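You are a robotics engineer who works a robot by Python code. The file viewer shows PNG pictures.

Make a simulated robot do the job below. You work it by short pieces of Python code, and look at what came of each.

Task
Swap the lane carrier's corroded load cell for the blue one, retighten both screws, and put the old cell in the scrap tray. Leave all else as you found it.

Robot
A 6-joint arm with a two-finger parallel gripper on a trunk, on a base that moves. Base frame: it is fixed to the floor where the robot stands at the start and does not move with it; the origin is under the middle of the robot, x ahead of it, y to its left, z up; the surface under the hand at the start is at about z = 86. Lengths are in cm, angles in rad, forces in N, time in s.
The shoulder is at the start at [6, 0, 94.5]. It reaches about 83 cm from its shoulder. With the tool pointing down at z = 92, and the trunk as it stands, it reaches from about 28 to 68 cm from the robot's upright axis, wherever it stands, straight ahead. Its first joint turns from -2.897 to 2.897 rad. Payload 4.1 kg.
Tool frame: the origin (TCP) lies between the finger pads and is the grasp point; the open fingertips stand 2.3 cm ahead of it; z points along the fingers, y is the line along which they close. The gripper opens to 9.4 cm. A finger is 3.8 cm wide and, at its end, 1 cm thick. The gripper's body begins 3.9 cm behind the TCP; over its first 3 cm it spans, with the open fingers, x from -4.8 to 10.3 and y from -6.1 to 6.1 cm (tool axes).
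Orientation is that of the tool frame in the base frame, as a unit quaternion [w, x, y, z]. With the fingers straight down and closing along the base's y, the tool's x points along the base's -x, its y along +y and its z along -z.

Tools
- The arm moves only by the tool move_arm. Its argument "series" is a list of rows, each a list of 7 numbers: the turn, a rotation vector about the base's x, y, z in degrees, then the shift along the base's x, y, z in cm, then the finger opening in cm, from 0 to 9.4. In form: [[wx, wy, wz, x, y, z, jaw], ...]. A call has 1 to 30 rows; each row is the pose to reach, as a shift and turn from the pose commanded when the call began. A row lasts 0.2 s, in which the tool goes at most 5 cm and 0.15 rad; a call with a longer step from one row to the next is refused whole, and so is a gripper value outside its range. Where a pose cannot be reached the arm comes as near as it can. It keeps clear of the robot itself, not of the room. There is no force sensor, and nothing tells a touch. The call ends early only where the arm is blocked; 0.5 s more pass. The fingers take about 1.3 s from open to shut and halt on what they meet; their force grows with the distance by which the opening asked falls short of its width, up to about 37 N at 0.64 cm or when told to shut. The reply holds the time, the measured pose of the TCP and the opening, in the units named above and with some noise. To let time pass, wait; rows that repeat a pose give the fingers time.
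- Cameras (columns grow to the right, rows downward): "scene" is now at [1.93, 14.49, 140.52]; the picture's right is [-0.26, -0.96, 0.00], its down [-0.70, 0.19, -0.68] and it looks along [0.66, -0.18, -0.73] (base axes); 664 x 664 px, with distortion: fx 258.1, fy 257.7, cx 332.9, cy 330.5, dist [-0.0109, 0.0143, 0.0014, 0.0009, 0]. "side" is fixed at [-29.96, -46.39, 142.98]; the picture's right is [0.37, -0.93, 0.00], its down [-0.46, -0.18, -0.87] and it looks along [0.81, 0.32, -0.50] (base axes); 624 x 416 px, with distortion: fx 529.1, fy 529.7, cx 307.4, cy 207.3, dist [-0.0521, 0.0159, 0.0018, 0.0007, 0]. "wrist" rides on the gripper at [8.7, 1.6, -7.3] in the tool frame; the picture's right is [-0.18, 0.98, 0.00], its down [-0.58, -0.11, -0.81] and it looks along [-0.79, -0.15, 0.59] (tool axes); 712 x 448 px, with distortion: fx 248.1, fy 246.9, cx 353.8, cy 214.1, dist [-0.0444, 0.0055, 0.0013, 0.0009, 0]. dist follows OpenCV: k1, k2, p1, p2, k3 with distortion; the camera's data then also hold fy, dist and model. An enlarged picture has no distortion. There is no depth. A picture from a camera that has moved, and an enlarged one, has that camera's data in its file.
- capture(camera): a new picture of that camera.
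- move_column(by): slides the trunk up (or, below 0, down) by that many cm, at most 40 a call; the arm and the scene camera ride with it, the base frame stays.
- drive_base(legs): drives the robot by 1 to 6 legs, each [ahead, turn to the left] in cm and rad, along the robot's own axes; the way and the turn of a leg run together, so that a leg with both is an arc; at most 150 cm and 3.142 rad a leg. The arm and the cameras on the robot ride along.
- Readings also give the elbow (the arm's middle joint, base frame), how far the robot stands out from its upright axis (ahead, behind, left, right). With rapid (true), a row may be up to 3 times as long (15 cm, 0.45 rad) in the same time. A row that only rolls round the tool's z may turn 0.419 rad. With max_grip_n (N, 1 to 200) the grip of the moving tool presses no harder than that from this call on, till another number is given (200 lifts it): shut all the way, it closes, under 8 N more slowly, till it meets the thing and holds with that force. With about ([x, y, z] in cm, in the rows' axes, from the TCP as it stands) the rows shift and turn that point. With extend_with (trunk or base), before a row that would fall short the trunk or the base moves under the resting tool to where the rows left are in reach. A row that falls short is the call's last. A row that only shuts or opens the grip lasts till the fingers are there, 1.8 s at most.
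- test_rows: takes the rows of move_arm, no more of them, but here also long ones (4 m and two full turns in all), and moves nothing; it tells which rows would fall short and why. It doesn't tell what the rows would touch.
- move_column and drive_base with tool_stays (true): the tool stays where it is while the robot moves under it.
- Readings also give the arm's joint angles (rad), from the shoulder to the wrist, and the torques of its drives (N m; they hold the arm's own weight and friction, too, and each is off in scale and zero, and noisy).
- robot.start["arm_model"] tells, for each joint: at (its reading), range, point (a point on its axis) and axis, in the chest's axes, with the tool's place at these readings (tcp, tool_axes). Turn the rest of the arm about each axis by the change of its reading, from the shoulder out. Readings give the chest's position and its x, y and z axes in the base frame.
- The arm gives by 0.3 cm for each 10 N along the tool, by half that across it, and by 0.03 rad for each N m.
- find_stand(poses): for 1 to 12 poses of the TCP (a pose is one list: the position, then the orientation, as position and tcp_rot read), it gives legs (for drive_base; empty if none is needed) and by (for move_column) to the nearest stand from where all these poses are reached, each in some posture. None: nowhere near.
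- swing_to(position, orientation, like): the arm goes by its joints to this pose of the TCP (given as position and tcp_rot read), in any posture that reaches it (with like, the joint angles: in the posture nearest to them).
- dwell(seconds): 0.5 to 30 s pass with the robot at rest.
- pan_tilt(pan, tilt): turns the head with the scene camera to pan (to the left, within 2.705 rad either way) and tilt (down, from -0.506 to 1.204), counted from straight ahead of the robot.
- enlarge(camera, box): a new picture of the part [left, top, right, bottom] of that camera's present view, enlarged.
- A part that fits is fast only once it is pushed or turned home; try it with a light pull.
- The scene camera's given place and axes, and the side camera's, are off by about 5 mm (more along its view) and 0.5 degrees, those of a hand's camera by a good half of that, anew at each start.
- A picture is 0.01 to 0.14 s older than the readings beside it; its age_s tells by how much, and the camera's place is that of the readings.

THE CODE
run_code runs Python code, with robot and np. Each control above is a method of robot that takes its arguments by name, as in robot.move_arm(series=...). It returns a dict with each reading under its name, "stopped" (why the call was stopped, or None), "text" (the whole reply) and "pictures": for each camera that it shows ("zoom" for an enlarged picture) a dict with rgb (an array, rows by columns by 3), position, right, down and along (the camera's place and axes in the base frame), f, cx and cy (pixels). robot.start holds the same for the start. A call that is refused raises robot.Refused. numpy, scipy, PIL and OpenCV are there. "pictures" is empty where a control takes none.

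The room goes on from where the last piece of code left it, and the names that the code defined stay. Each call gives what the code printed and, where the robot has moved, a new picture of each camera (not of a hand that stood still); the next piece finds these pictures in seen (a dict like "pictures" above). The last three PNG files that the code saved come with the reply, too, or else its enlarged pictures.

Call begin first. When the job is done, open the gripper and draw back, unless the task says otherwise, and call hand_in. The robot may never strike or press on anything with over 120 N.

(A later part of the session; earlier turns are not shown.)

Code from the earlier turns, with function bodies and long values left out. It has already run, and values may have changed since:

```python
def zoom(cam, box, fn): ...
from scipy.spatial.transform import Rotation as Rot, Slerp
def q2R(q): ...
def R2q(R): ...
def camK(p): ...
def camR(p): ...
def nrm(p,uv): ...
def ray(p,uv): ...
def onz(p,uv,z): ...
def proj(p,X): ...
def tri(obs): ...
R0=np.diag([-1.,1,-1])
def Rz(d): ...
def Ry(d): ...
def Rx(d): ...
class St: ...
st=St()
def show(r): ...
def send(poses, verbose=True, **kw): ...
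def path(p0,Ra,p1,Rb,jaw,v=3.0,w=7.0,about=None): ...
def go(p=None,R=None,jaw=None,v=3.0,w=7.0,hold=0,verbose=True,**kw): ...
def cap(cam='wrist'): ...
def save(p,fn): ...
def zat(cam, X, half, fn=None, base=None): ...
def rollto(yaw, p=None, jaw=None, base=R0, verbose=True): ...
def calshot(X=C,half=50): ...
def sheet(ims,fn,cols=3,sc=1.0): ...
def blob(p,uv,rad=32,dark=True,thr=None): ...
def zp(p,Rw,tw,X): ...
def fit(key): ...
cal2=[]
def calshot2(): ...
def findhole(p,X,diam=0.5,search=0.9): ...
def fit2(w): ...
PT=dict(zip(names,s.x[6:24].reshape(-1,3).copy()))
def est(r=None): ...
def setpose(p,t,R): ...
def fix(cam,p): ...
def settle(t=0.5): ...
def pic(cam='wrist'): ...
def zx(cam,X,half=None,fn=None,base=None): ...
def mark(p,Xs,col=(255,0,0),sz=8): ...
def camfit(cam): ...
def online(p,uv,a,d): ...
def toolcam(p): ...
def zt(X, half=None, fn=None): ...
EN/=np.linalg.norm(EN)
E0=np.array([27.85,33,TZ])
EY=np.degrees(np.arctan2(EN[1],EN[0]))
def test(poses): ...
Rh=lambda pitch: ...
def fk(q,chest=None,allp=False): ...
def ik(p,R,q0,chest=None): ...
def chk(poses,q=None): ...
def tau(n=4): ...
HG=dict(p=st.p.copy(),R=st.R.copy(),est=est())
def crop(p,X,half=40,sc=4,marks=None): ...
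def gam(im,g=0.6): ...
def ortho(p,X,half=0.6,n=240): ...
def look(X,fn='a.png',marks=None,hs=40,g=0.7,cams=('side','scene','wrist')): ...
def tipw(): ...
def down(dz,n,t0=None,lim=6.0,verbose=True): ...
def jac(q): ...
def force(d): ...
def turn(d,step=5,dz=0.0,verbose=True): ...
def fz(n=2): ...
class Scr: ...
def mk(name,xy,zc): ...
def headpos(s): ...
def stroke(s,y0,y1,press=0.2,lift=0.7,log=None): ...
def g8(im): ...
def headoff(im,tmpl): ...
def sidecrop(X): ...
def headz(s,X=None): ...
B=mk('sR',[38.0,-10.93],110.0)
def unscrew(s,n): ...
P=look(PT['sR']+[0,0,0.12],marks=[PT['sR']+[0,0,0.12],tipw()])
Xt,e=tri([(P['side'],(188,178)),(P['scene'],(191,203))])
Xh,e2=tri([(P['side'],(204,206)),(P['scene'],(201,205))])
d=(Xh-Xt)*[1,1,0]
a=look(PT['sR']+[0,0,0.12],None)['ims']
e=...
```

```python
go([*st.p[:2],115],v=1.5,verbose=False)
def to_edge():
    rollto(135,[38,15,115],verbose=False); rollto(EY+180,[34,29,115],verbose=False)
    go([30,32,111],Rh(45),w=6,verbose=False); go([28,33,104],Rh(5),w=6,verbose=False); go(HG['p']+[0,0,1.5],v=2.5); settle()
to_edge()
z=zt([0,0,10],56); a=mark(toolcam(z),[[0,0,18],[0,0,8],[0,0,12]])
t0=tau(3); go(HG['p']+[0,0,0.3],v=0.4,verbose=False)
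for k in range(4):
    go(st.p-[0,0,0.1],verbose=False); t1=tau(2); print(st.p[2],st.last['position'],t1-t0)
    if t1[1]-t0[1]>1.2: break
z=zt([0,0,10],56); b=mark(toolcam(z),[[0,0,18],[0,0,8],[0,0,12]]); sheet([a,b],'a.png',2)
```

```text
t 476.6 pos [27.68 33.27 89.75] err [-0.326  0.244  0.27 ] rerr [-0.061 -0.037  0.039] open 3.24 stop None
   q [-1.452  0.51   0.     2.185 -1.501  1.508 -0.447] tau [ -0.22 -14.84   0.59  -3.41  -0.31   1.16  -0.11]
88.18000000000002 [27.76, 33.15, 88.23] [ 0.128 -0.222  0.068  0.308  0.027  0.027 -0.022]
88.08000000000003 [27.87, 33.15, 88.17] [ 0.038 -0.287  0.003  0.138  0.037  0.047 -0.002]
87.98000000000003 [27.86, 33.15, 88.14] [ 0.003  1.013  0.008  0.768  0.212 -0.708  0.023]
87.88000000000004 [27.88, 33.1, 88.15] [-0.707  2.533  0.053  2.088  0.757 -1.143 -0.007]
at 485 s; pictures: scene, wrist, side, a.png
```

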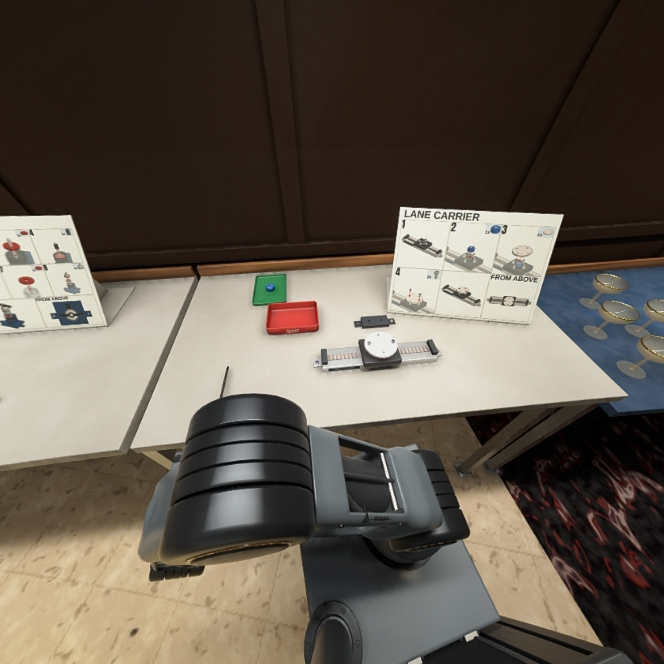

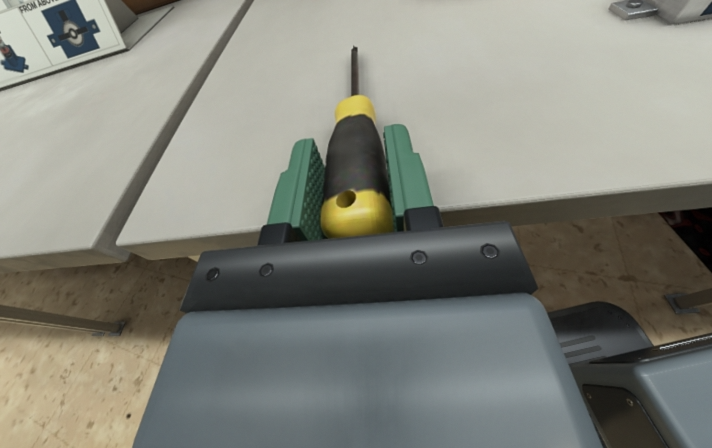

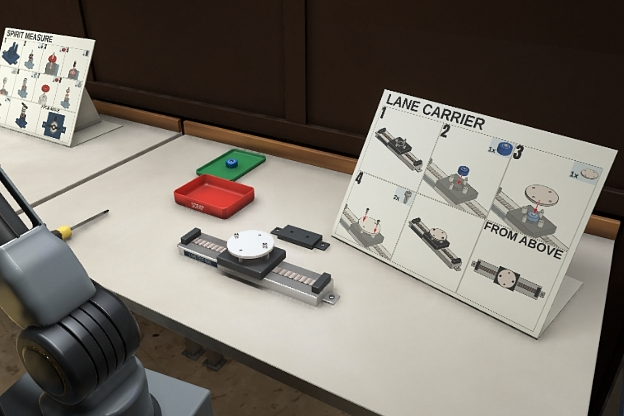

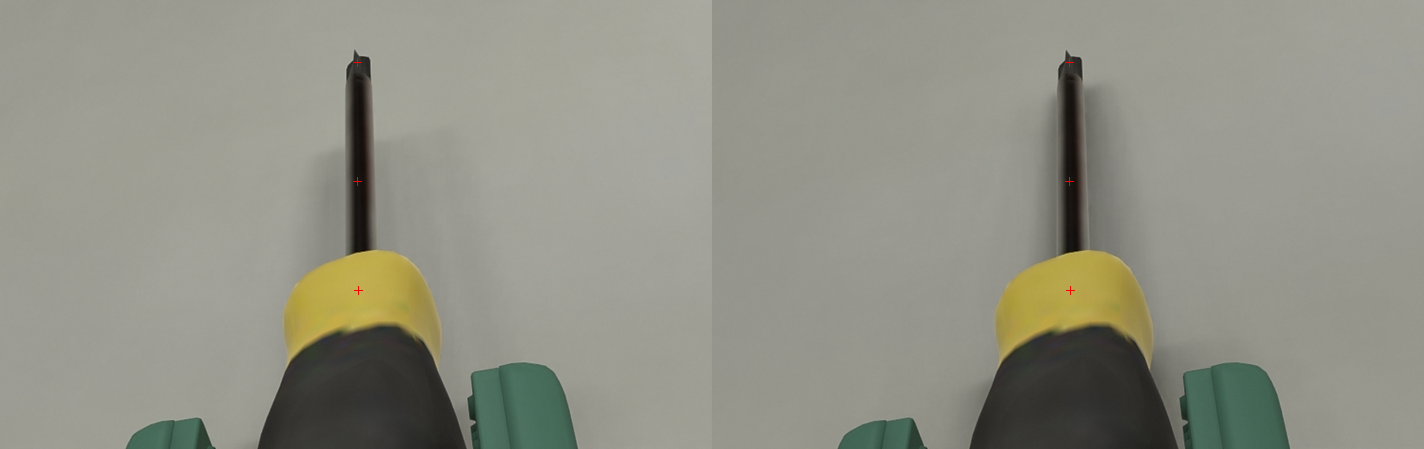

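```python
go(st.p+[0,0,0.13],verbose=False); go(jaw=3.7,hold=2); go(jaw=5.5,hold=2); settle(1.0)
z=zt([0,0,10],56); a=mark(toolcam(z),[[0,0,18],[0,0,8],[0,0,12]])
go(st.p+[0,0,0.3],verbose=False); go(st.p-EN*6.5,v=1); go(st.p+[0,0,10],v=2.5); go(E0-EN*3+[0,0,16],Rh(45),w=6); go([33,28,104],Rh(90),w=6); st.yaw=EY+180
rollto(60,[38,10,104]); rollto(EY,[37.5,-5,100]); settle()
b=zx('wrist',[38.4,-8,92.3],56); sheet([a,b],'a.png',2)
```

```text
t 486.9 pos [27.87 33.08 88.17] err [-0.136  0.054  0.16 ] rerr [ 0.185 -0.056  0.109] open 3.75 stop None
   q [-1.449  0.55   0.     2.189 -1.511  1.501 -0.401] tau [  0.16 -12.86   0.55  -1.8    0.26   0.71  -0.08]
t 488.3 pos [27.78 33.05 88.05] err [-0.226  0.024  0.04 ] rerr [ 0.102 -0.212  0.354] open 5.47 stop None
   q [-1.449  0.552  0.     2.189 -1.515  1.504 -0.4  ] tau [  0.41 -12.73   0.32  -1.69   0.37   0.62  -0.02]
t 491.6 pos [21.47 34.12 88.19] err [-0.112  0.099 -0.12 ] rerr [ 0.108 -0.05   0.193] open 5.51 stop None
   q [-1.623  0.559  0.     2.161 -1.351  1.574 -0.41 ] tau [  0.13 -14.16   0.45  -3.4   -0.29   1.09  -0.12]
t 492.9 pos [21.4  34.11 98.43] err [-0.182  0.089  0.12 ] rerr [0.114 0.034 0.187] open 5.51 stop None
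   q [-1.625  0.286  0.     2.159 -1.356  1.632 -0.679] tau [ -0.46 -12.03   0.42  -5.3   -0.59   1.03  -0.06]
t 494.7 pos [ 24.61  33.63 101.7 ] err [-0.275  0.171  0.05 ] rerr [-0.067 -0.049 -0.038] open 5.51 stop None
   q [-1.395  0.014  0.     2.011 -0.845  1.241 -1.253] tau [-0.78 -9.77  0.32 -6.6  -0.61  0.36 -0.01]
t 496.7 pos [ 32.65  28.09 103.97] err [-0.35  0.09 -0.03] rerr [0.246 0.211 0.313] open 5.51 stop None
   q [-0.806  0.051  0.     1.738  0.003  1.353 -2.187] tau [ -0.53 -10.81   0.59  -7.45  -0.02   0.1   -0.06]
t 499.9 pos [ 37.83  10.08 104.13] err [-0.17  0.08  0.13] rerr [ 0.298  0.172 -0.155] open 5.51 stop None
   q [-0.305 -0.12   0.     1.92   0.005  1.342 -0.74 ] tau [-0.29 -8.52  0.43 -6.88 -0.02  0.14 -0.13]
t 502.2 pos [ 37.34  -5.22 100.  ] err [-0.16 -0.22  0.  ] rerr [ 0.097 -0.237 -0.258] open 5.51 stop None
   q [ 0.166 -0.152  0.     2.077  0.002  1.215 -0.009] tau [-0.69 -7.27  0.51 -7.26  0.05  0.17 -0.06]
at 503 s; pictures: scene, wrist, side, a.png
```

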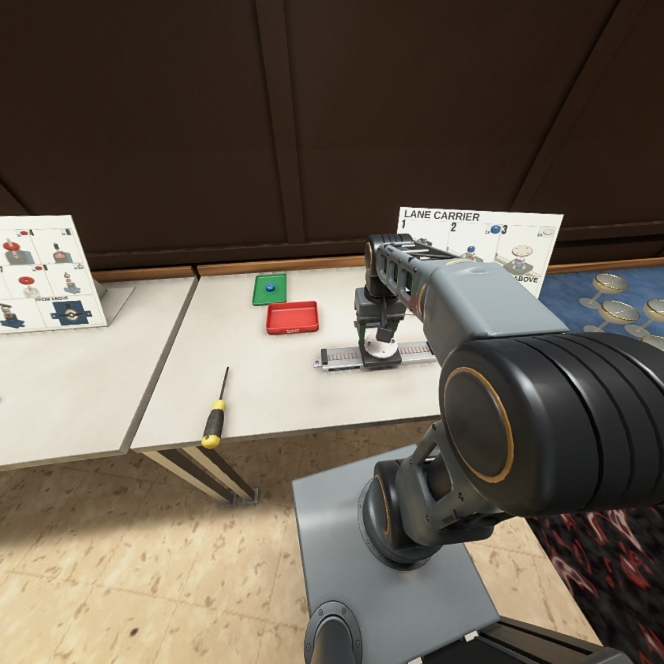

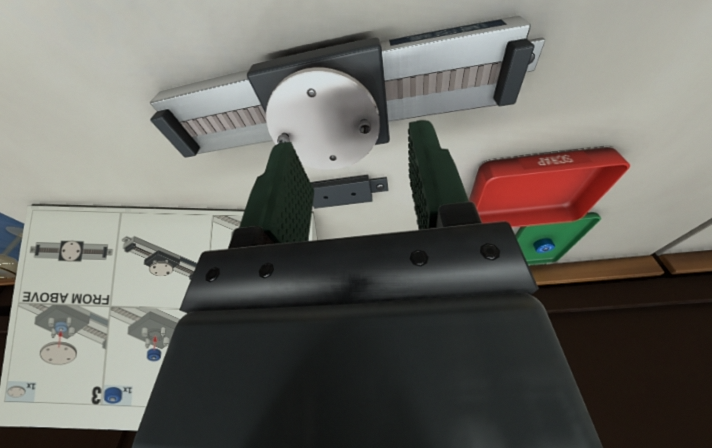

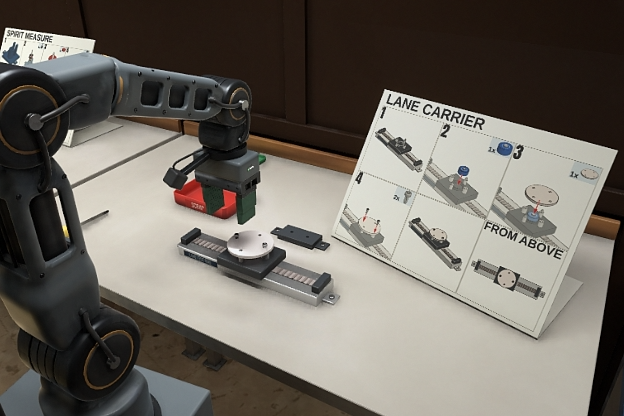

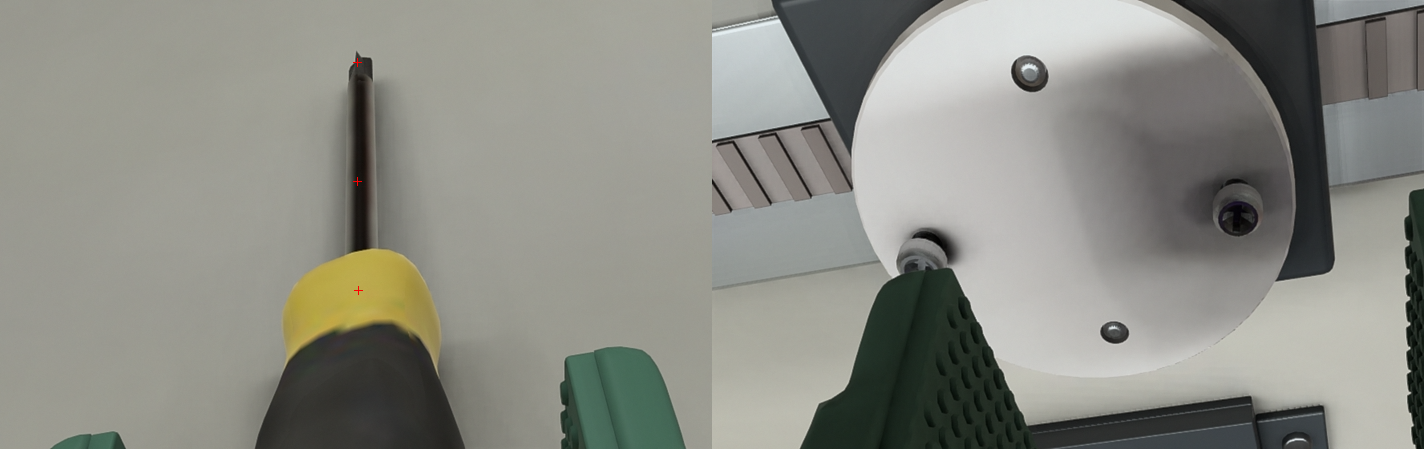

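```python
for c in cal2[:2]:
    for n in ('pn','pf','hL','hR'):
        uv,e=blob(c['z'][n],c['pts'][n],45 if n[0]=='p' else 28); d=(PT[n]-c['z'][n]['position'])@c['z'][n]['along']; print(n,np.array(e[1])*d/c['z'][n]['f'])
YS=10; RS=Rz(YS)@R0; XO=0.8
def tcp_for(X,off,R): return np.array(X,float)-R@np.array(off,float)
HT=92.76
g=tcp_for([*PT['sL'][:2],92.2],[XO,0,2.3],RS)+[0.08,0,0]
rollto(YS,g+[0,0,2.5],jaw=2.2); go(g+[0,0,0.9],v=0.5); settle()
def fmarks(j=None):
    t,R=est(); j=st.last['opening']/2
    return [t+R@np.array(x) for x in ([1.9,j,2.3],[1.9,-j,2.3],[XO,0,2.3])]
Xh=np.array([*PT['sL'][:2],HT]); P=look(Xh,marks=[Xh]+fmarks(),hs=90)
```

```text
pn [0.597 0.732]
pf [0.548 0.599]
hL [0.453 0.619]
hR [0.447 0.622]
pn [0.605 0.747]
pf [0.604 0.63 ]
hL [0.557 0.63 ]
hR [0.54  0.622]
t 503.6 pos [39.72 -4.94 96.9 ] err [ 0.02  -0.064 -0.1  ] rerr [-0.01   0.114  0.212] open 2.2 stop None
   q [ 0.143 -0.049  0.     2.065 -0.002  1.129 -0.321] tau [-0.02 -9.62  0.39 -6.65  0.08  0.05 -0.06]
t 504.7 pos [39.51 -4.97 95.32] err [-0.19  -0.094 -0.08 ] rerr [-0.01   0.114  0.098] open 2.2 stop None
   q [ 0.145 -0.033  0.     2.098  0.     1.08  -0.321] tau [-0.12 -9.05  0.6  -6.54  0.04  0.07 -0.07]
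at 505 s; pictures: scene, wrist, side, a.png
```

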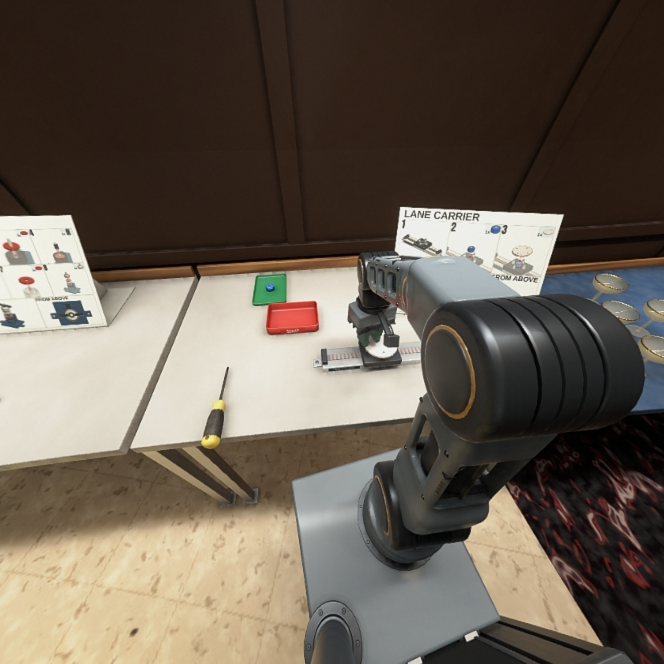

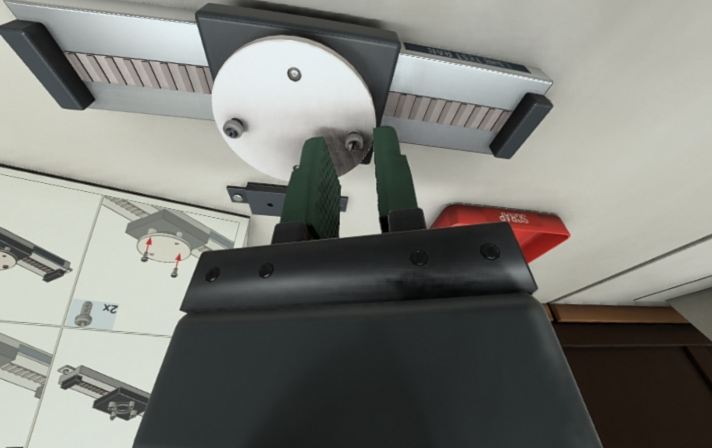

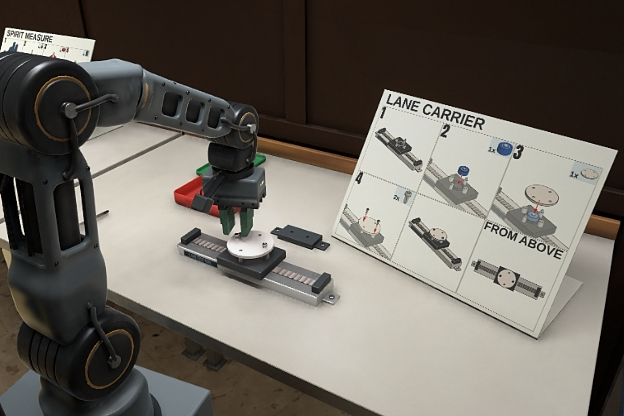

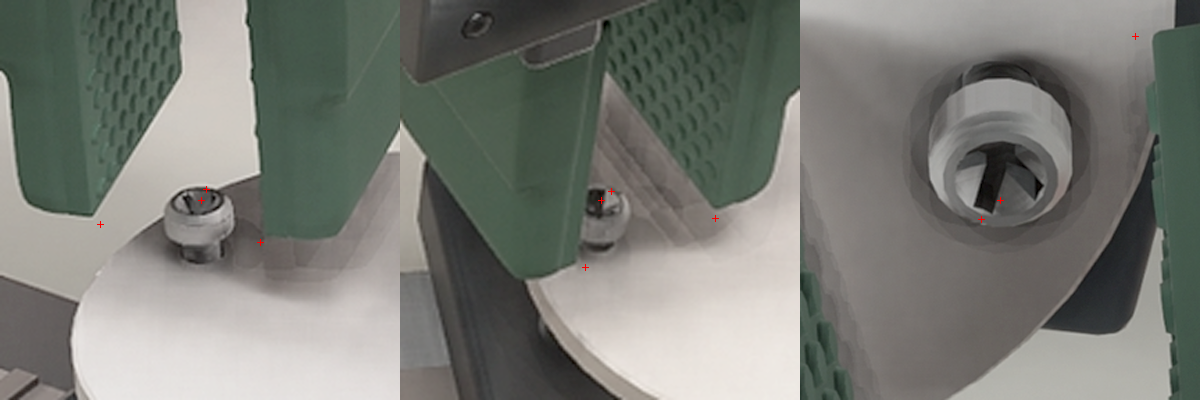

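```python
g=g+RS@[0,0.07,0]-[0,0,0.03]
go(g,v=0.3); settle(); a=look(Xh,None,hs=90)['ims']
go(jaw=0,max_grip_n=10); settle(); show(st.last); b=look(Xh,None,hs=90)['ims']
T0=tau(3); GS={'A':st.p.copy()}
go(st.p+[0,0,0.3],v=0.1,verbose=False); print('F',fz(3)); c=look(Xh,None,hs=90)['ims']
sheet(a+b+c,'a.png',3,0.9)
```

```text
t 506.3 pos [39.7  -4.82 94.46] err [ 0.012 -0.013 -0.01 ] rerr [-0.01   0.114  0.098] open 2.2 stop None
   q [ 0.141 -0.023  0.     2.115 -0.002  1.051 -0.316] tau [ 0.15 -8.93  0.59 -6.31  0.09  0.01 -0.15]
t 508.2 pos [39.69 -4.86 94.45] err [ 0.002 -0.053 -0.02 ] rerr [-0.124  0.104  0.212] open 0.81 stop None
   q [ 0.141 -0.023  0.     2.115 -0.002  1.049 -0.316] tau [-0.96 -9.18  0.46 -6.46  0.23  0.21  0.  ]
t 508.7 pos [39.69 -4.86 94.45] err [ 0.002 -0.053 -0.02 ] rerr [-0.124  0.104  0.212] open 0.81 stop None
   q [ 0.141 -0.023  0.     2.115 -0.002  1.049 -0.316] tau [-0.83 -9.02  0.34 -6.49  0.29  0.17 -0.06]
F -0.45032264057715304
at 513 s; pictures: scene, wrist, side, a.png
```

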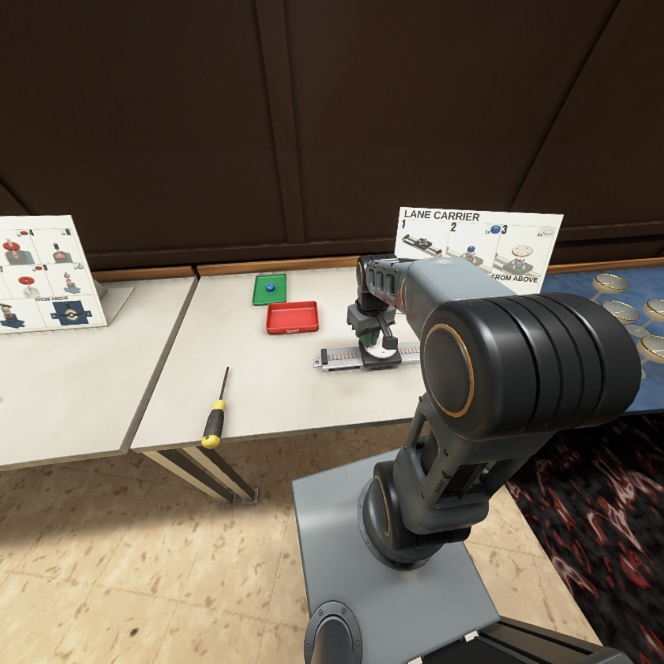

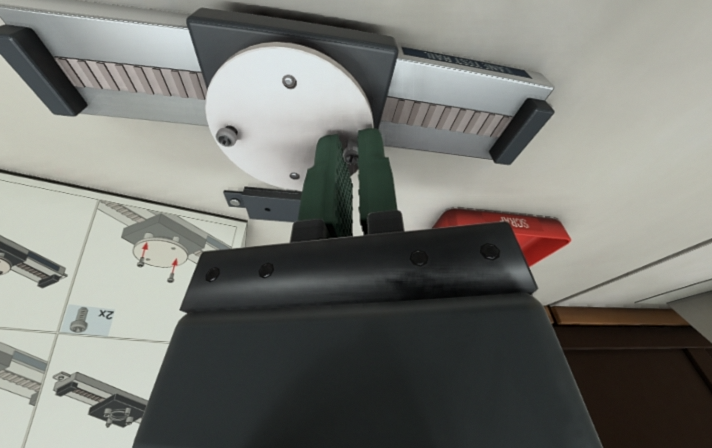

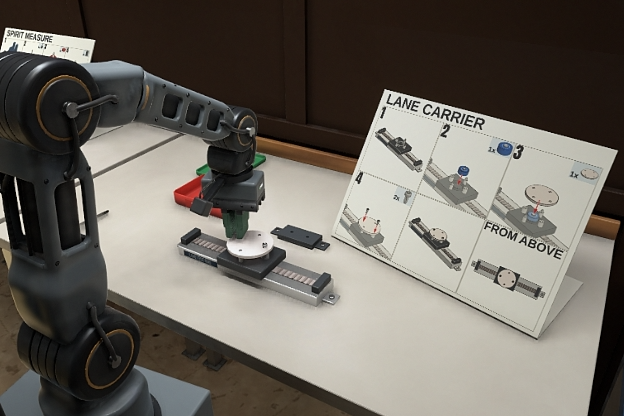

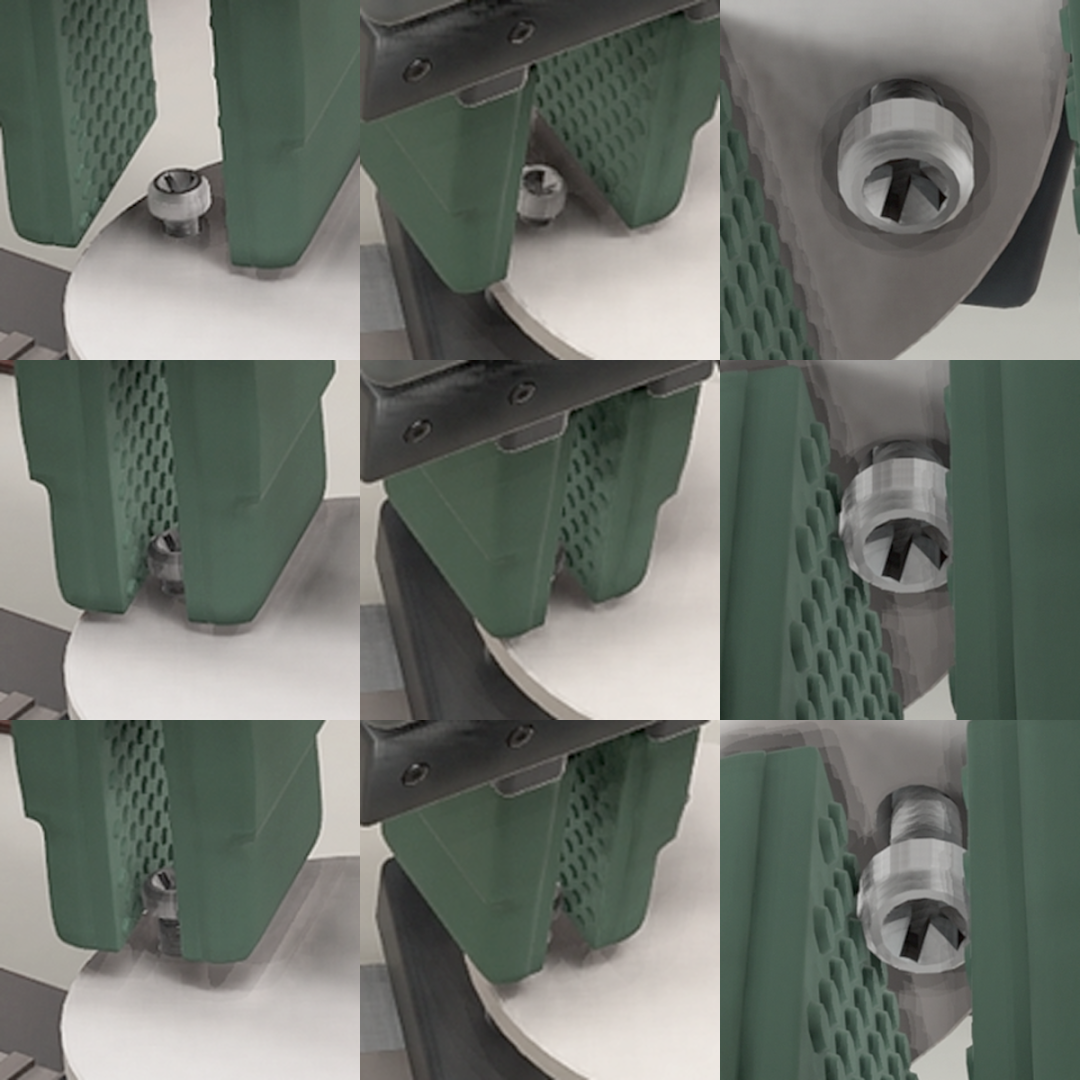

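```python
go(st.p+[0,0,1.2],v=0.2,verbose=False); go(st.p+[0,0,1.0],v=0.5); settle()
t,R=est(); Xs=t+R@[XO,0,3.0]; P=look(Xs,hs=60)
```

```text
t 515.0 pos [39.69 -4.83 96.98] err [ 0.002 -0.023  0.01 ] rerr [-0.01   0.114  0.098] open 0.81 stop None
   q [ 0.14  -0.051  0.     2.063 -0.002  1.129 -0.314] tau [-0.32 -8.65  0.4  -6.83  0.06  0.19 -0.07]
at 516 s; pictures: scene, wrist, side, a.png
```

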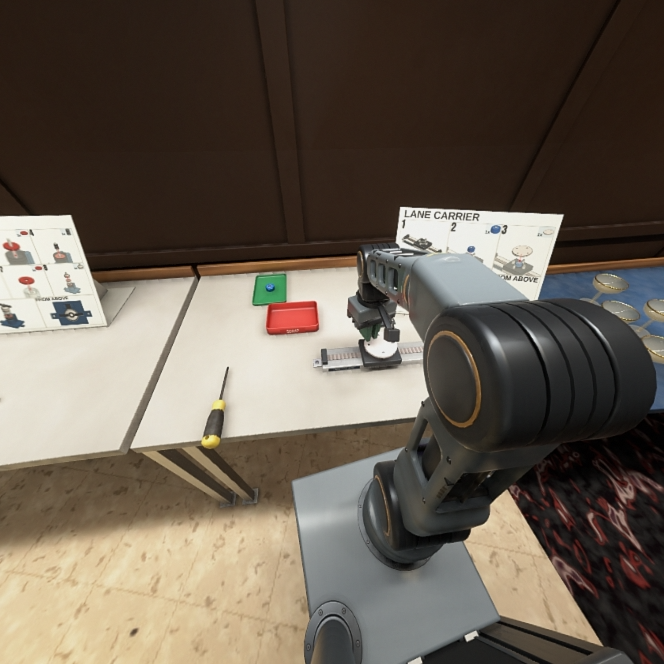

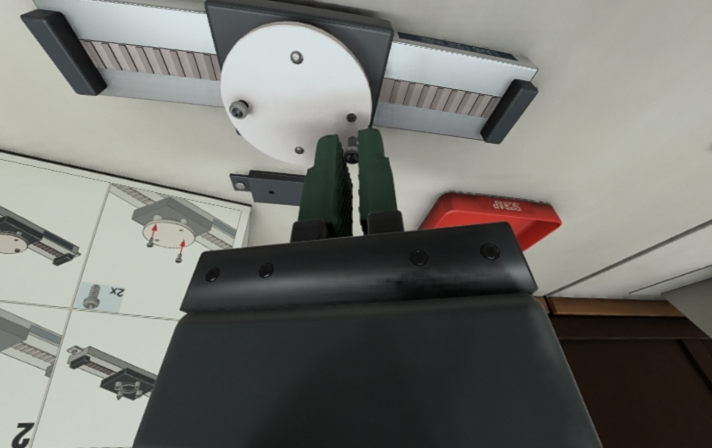

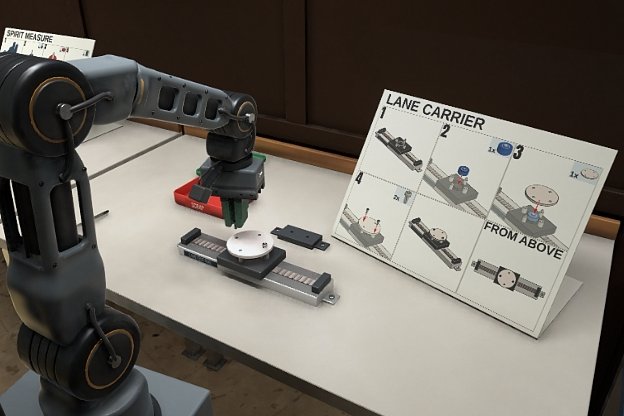

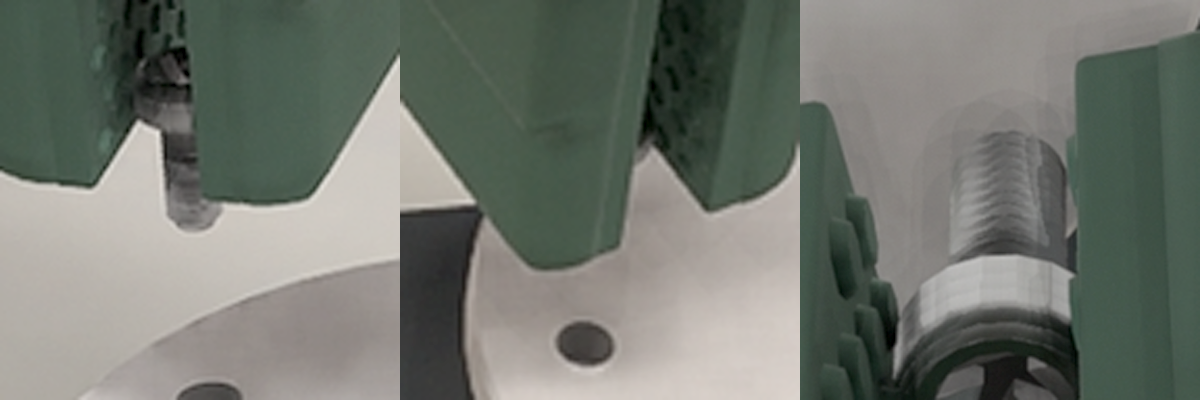

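```python
X,e=tri([(P['side'],(193,219)),(P['wrist'],(208,168))]); t,R=est(); print(X,e,R.T@(X-t))
sd=pic('side'); sc=pic('scene')
print('sheet BL',tri([(sd,(333,237)),(sc,(388,313))]),'TL',tri([(sd,(385,90)),(sc,(400,208))]),'BR',tri([(sd,(537,338)),(sc,(531,324))]),'TR',tri([(sd,(618,150)),(sc,(564,214))]))
uv,e=findhole(zx('scene',[*PT['sL'][:2],91.93]),[*PT['sL'][:2],91.93],0.6,0.5); print(onz(zx('scene',[*PT['sL'][:2],91.93]),uv,91.93))
```

```text
[38.829 -4.93  93.833] [np.float64(0.007592957571866946), np.float64(0.007592957571872691)] [0.867 0.048 3.131]
sheet BL (array([ 54.045, -17.793,  85.879]), [np.float64(0.06622085286859568), np.float64(0.06622085286860771)]) TL (array([ 67.815, -22.994, 112.19 ]), [np.float64(0.18632238956894054), np.float64(0.18632238956895794)]) BR (array([ 37.875, -56.158,  86.605]), [np.float64(0.014185432743870548), np.float64(0.014185432743875721)]) TR (array([ 51.891, -61.915, 112.496]), [np.float64(0.11437077476692314), np.float64(0.1143707747668934)])
[38.831 -4.967 91.93 ]
at 516 s; pictures: 1030_zoom.png, 1032_zoom.png
```

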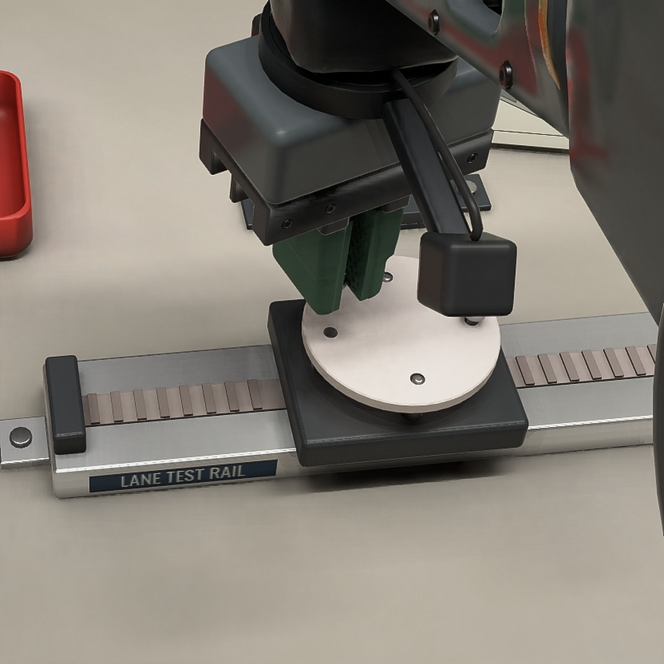

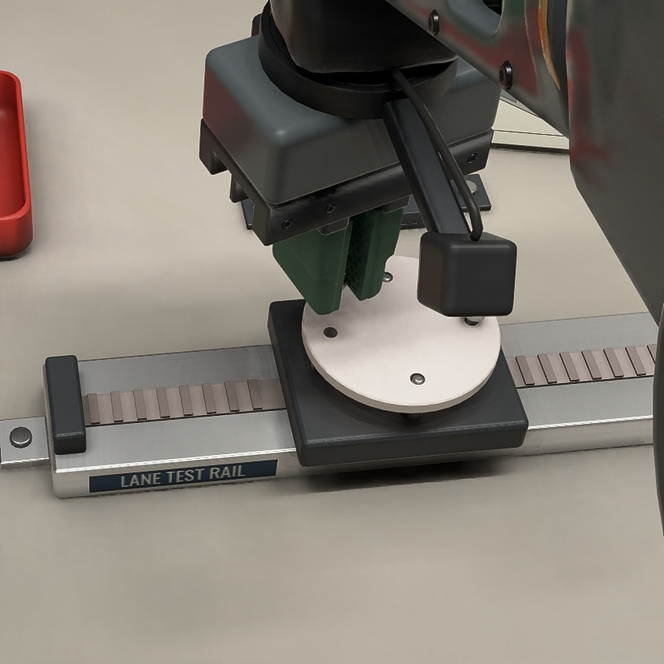

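```python
ST=np.array([0.87,0.05,3.13])
def stw(): t,R=est(); return t+R@ST
R16=Rz(16)@R0
g=tcp_for(PT['hL']+[0,0,0.3],ST,R16)+[0.08,0,0]
go(st.p+[0,0,1.5],verbose=False); rollto(16,[g[0],g[1],98],verbose=False); go(g+[0,0,1.5],v=1.5,verbose=False); go(g,v=0.3); settle(); print(stw())
P=look(PT['hL'],marks=[PT['hL'],stw()],hs=50)
```

```text
t 520.2 pos [52.04 -9.91 90.5 ] err [-0.028  0.098 -0.066] rerr [-0.016  0.113 -0.258] open 0.81 stop None
   q [ 0.213  0.417  0.     1.665  0.     1.063 -0.489] tau [ -0.42 -16.13   0.57  -6.98   0.07   0.13  -0.04]
[ 51.175 -10.123  87.403]
at 521 s; pictures: scene, wrist, side, a.png
```

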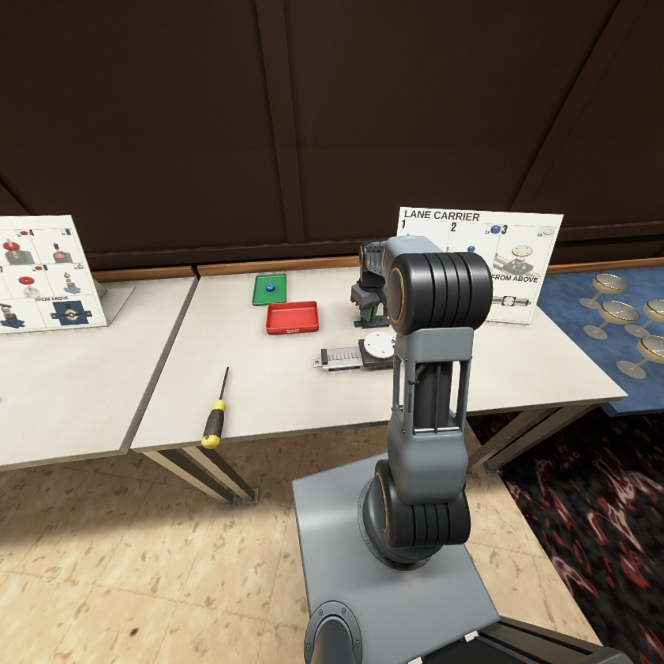

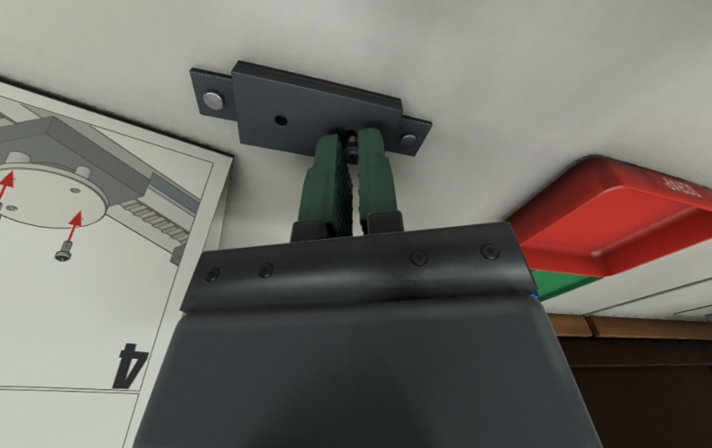

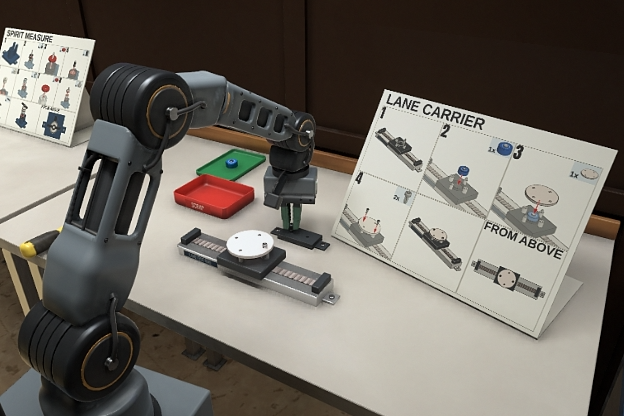

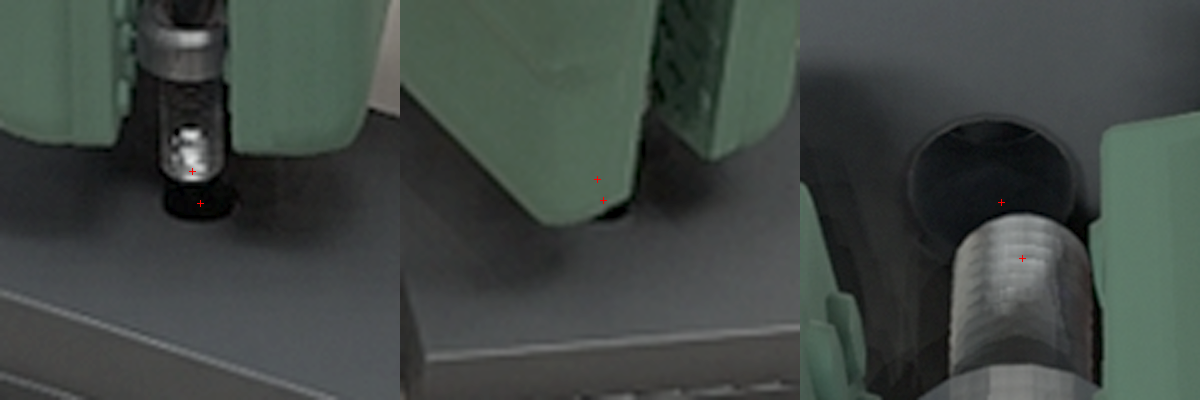

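```python
def rel(P,tipuv,holeuv,cams=('side','wrist')):
    Xt,e=tri([(P[c],u) for c,u in zip(cams,tipuv)]); Xh,e2=tri([(P[c],u) for c,u in zip(cams,holeuv)]); print('tip',Xt,np.round(e,3),'hole',Xh,np.round(e2,3),'d',Xh-Xt); return Xh-Xt
d=rel(P,[(191,168),(222,256)],[(199,200),(193,186)])
go(st.p+[d[0],d[1],-0.1],hold=1); settle()
P=look(PT['hL'],hs=50)
```

```text
tip [ 51.126 -10.13   87.462] [0.004 0.004] hole [ 51.001 -10.247  87.25 ] [0.008 0.008] d [-0.125 -0.117 -0.212]
t 521.2 pos [51.94 -9.97 90.46] err [-0.002  0.156 -0.006] rerr [-0.016  0.113 -0.258] open 0.81 stop None
   q [ 0.215  0.414  0.     1.672  0.     1.058 -0.49 ] tau [  0.13 -16.75   0.39  -6.37   0.07   0.03  -0.12]
at 522 s; pictures: scene, wrist, side, a.png
```

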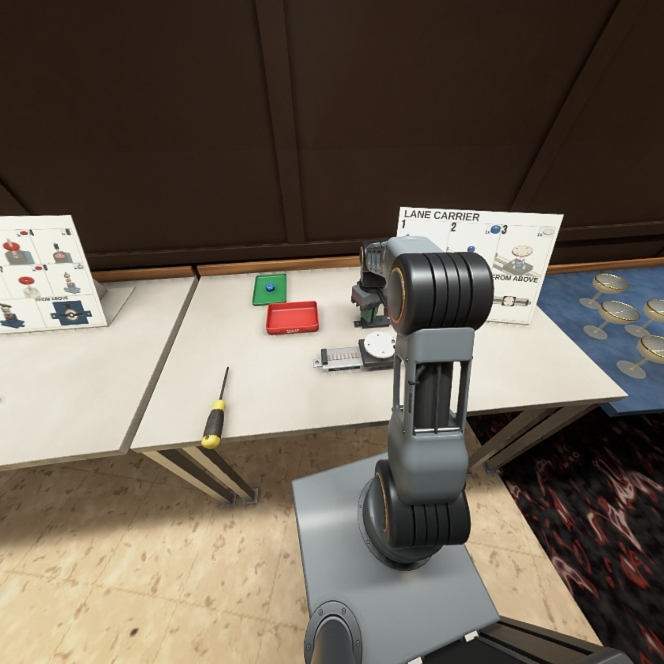

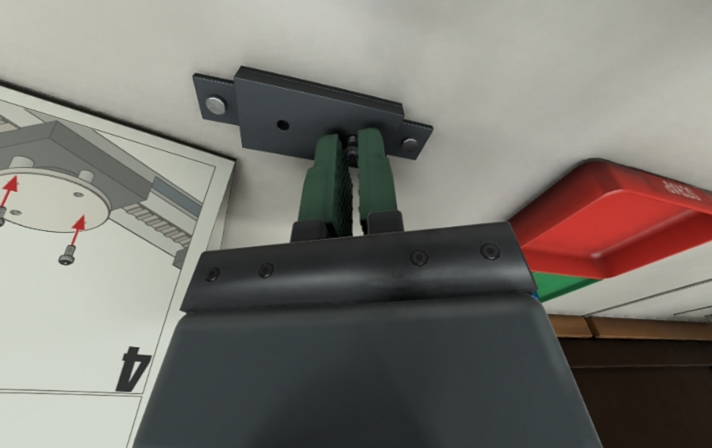

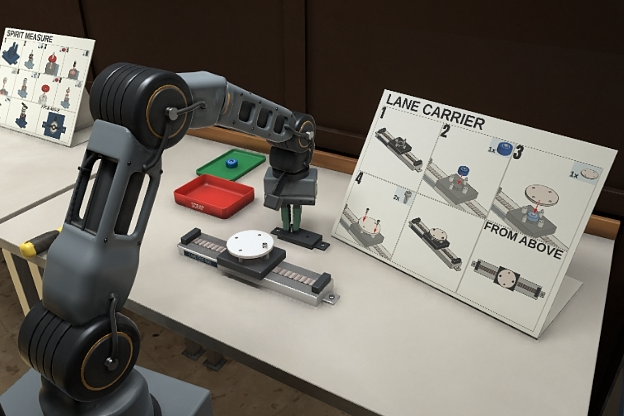

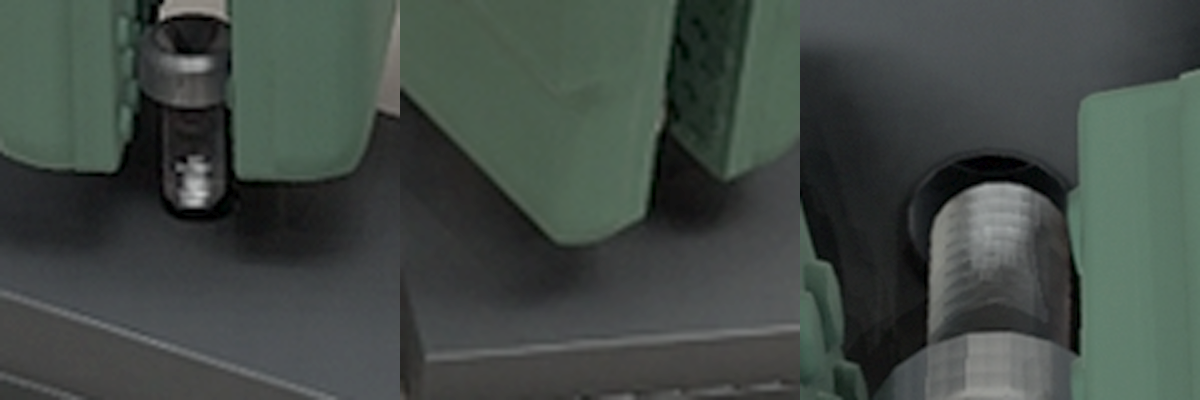

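```python
T0=down(0.15,6,lim=2.5)
P=look(PT['hL'],hs=50)
```

```text
90.32 [51.77, -9.91, 90.3] dtau [ 0.152 -0.07   0.082 -0.123  0.003  0.002  0.008] Fz -0.3
90.17 [51.86, -9.92, 90.29] dtau [-0.058 -0.23  -0.038 -0.098  0.018 -0.013 -0.017] Fz -0.4
90.02 [51.83, -9.93, 90.05] dtau [-0.013 -0.165  0.107 -0.108  0.023  0.007 -0.027] Fz -0.4
89.87 [51.93, -10.03, 89.97] dtau [-0.028 -0.235 -0.138  0.012  0.013  0.002 -0.012] Fz -0.2
89.72 [52.03, -9.97, 89.71] dtau [ 0.102 -0.345 -0.203 -0.003 -0.002 -0.003 -0.032] Fz -0.3
89.57 [51.83, -10.01, 89.58] dtau [ 0.032 -0.12   0.012  0.077 -0.007  0.012 -0.002] Fz 0.1
at 533 s; pictures: scene, wrist, side, a.png
```

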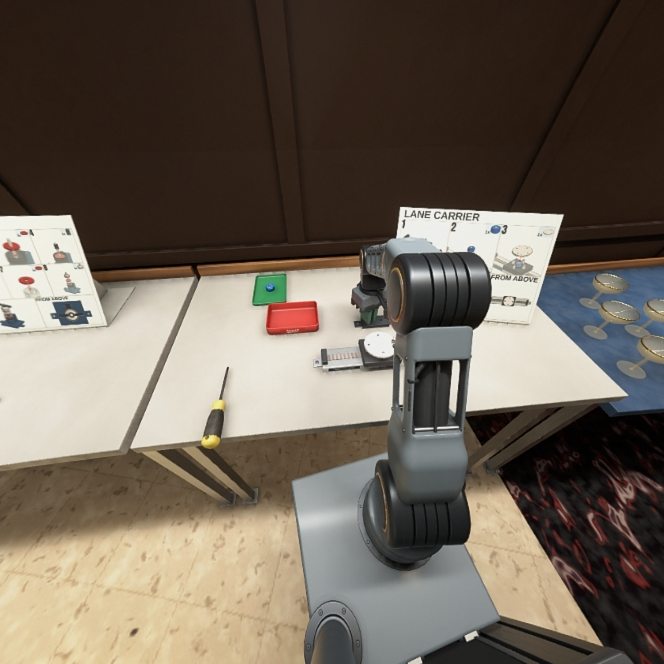

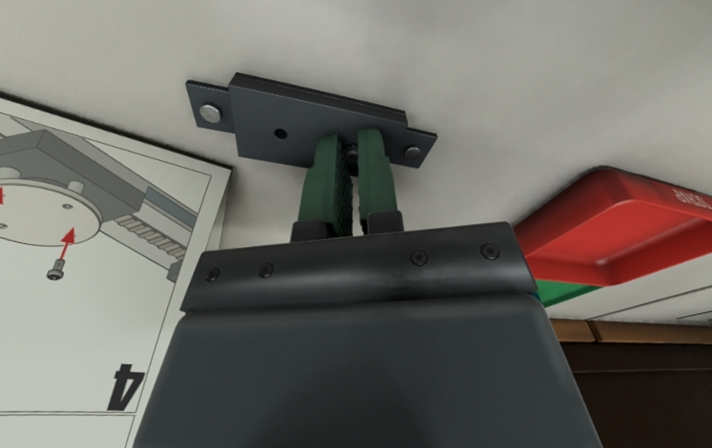

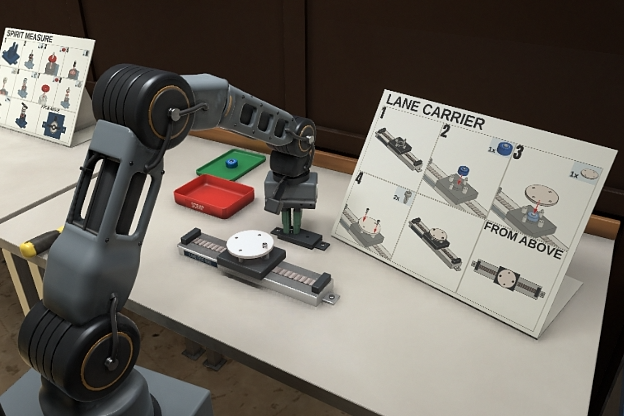

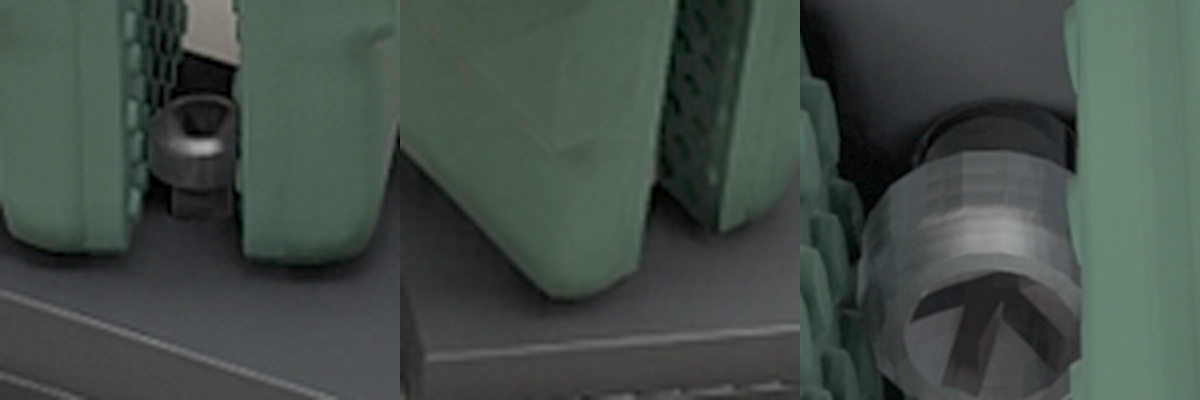

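```python
GS['hL']=st.p.copy()
go(jaw=2.2,hold=1); settle(); a=look(PT['hL'],None,hs=60)['ims']
go(st.p+[0,0,2],v=0.7,verbose=False); go([*st.p[:2],98],v=2,verbose=False)
g=GS['A']+(PT['sR']-PT['sL'])*[1,1,0]
rollto(YS,g+[0,0,3],verbose=False); go(g+[0,0,0.9],v=0.7,verbose=False); go(g,v=0.3); settle()
Xh=np.array([*PT['sR'][:2],HT]); P=look(Xh,None,marks=fmarks(),hs=90); sheet(a+P['ims'],'a.png',3)
```

```text
t 533.5 pos [ 51.83 -10.    89.57] err [-0.112  0.126  0.004] rerr [-0.016  0.113 -0.258] open 2.21 stop None
   q [ 0.216  0.426  0.     1.681  0.     1.037 -0.49 ] tau [ -0.19 -16.28   0.41  -6.52   0.11   0.11  -0.07]
t 539.9 pos [ 38.65 -10.78  94.42] err [-0.108 -0.078 -0.05 ] rerr [0.094 0.238 0.212] open 2.21 stop None
   q [ 0.318 -0.009  0.     2.1    0.002  1.054 -0.497] tau [-0.4  -9.69  0.51 -6.53  0.1   0.04 -0.08]
at 540 s; pictures: scene, wrist, side, a.png
```

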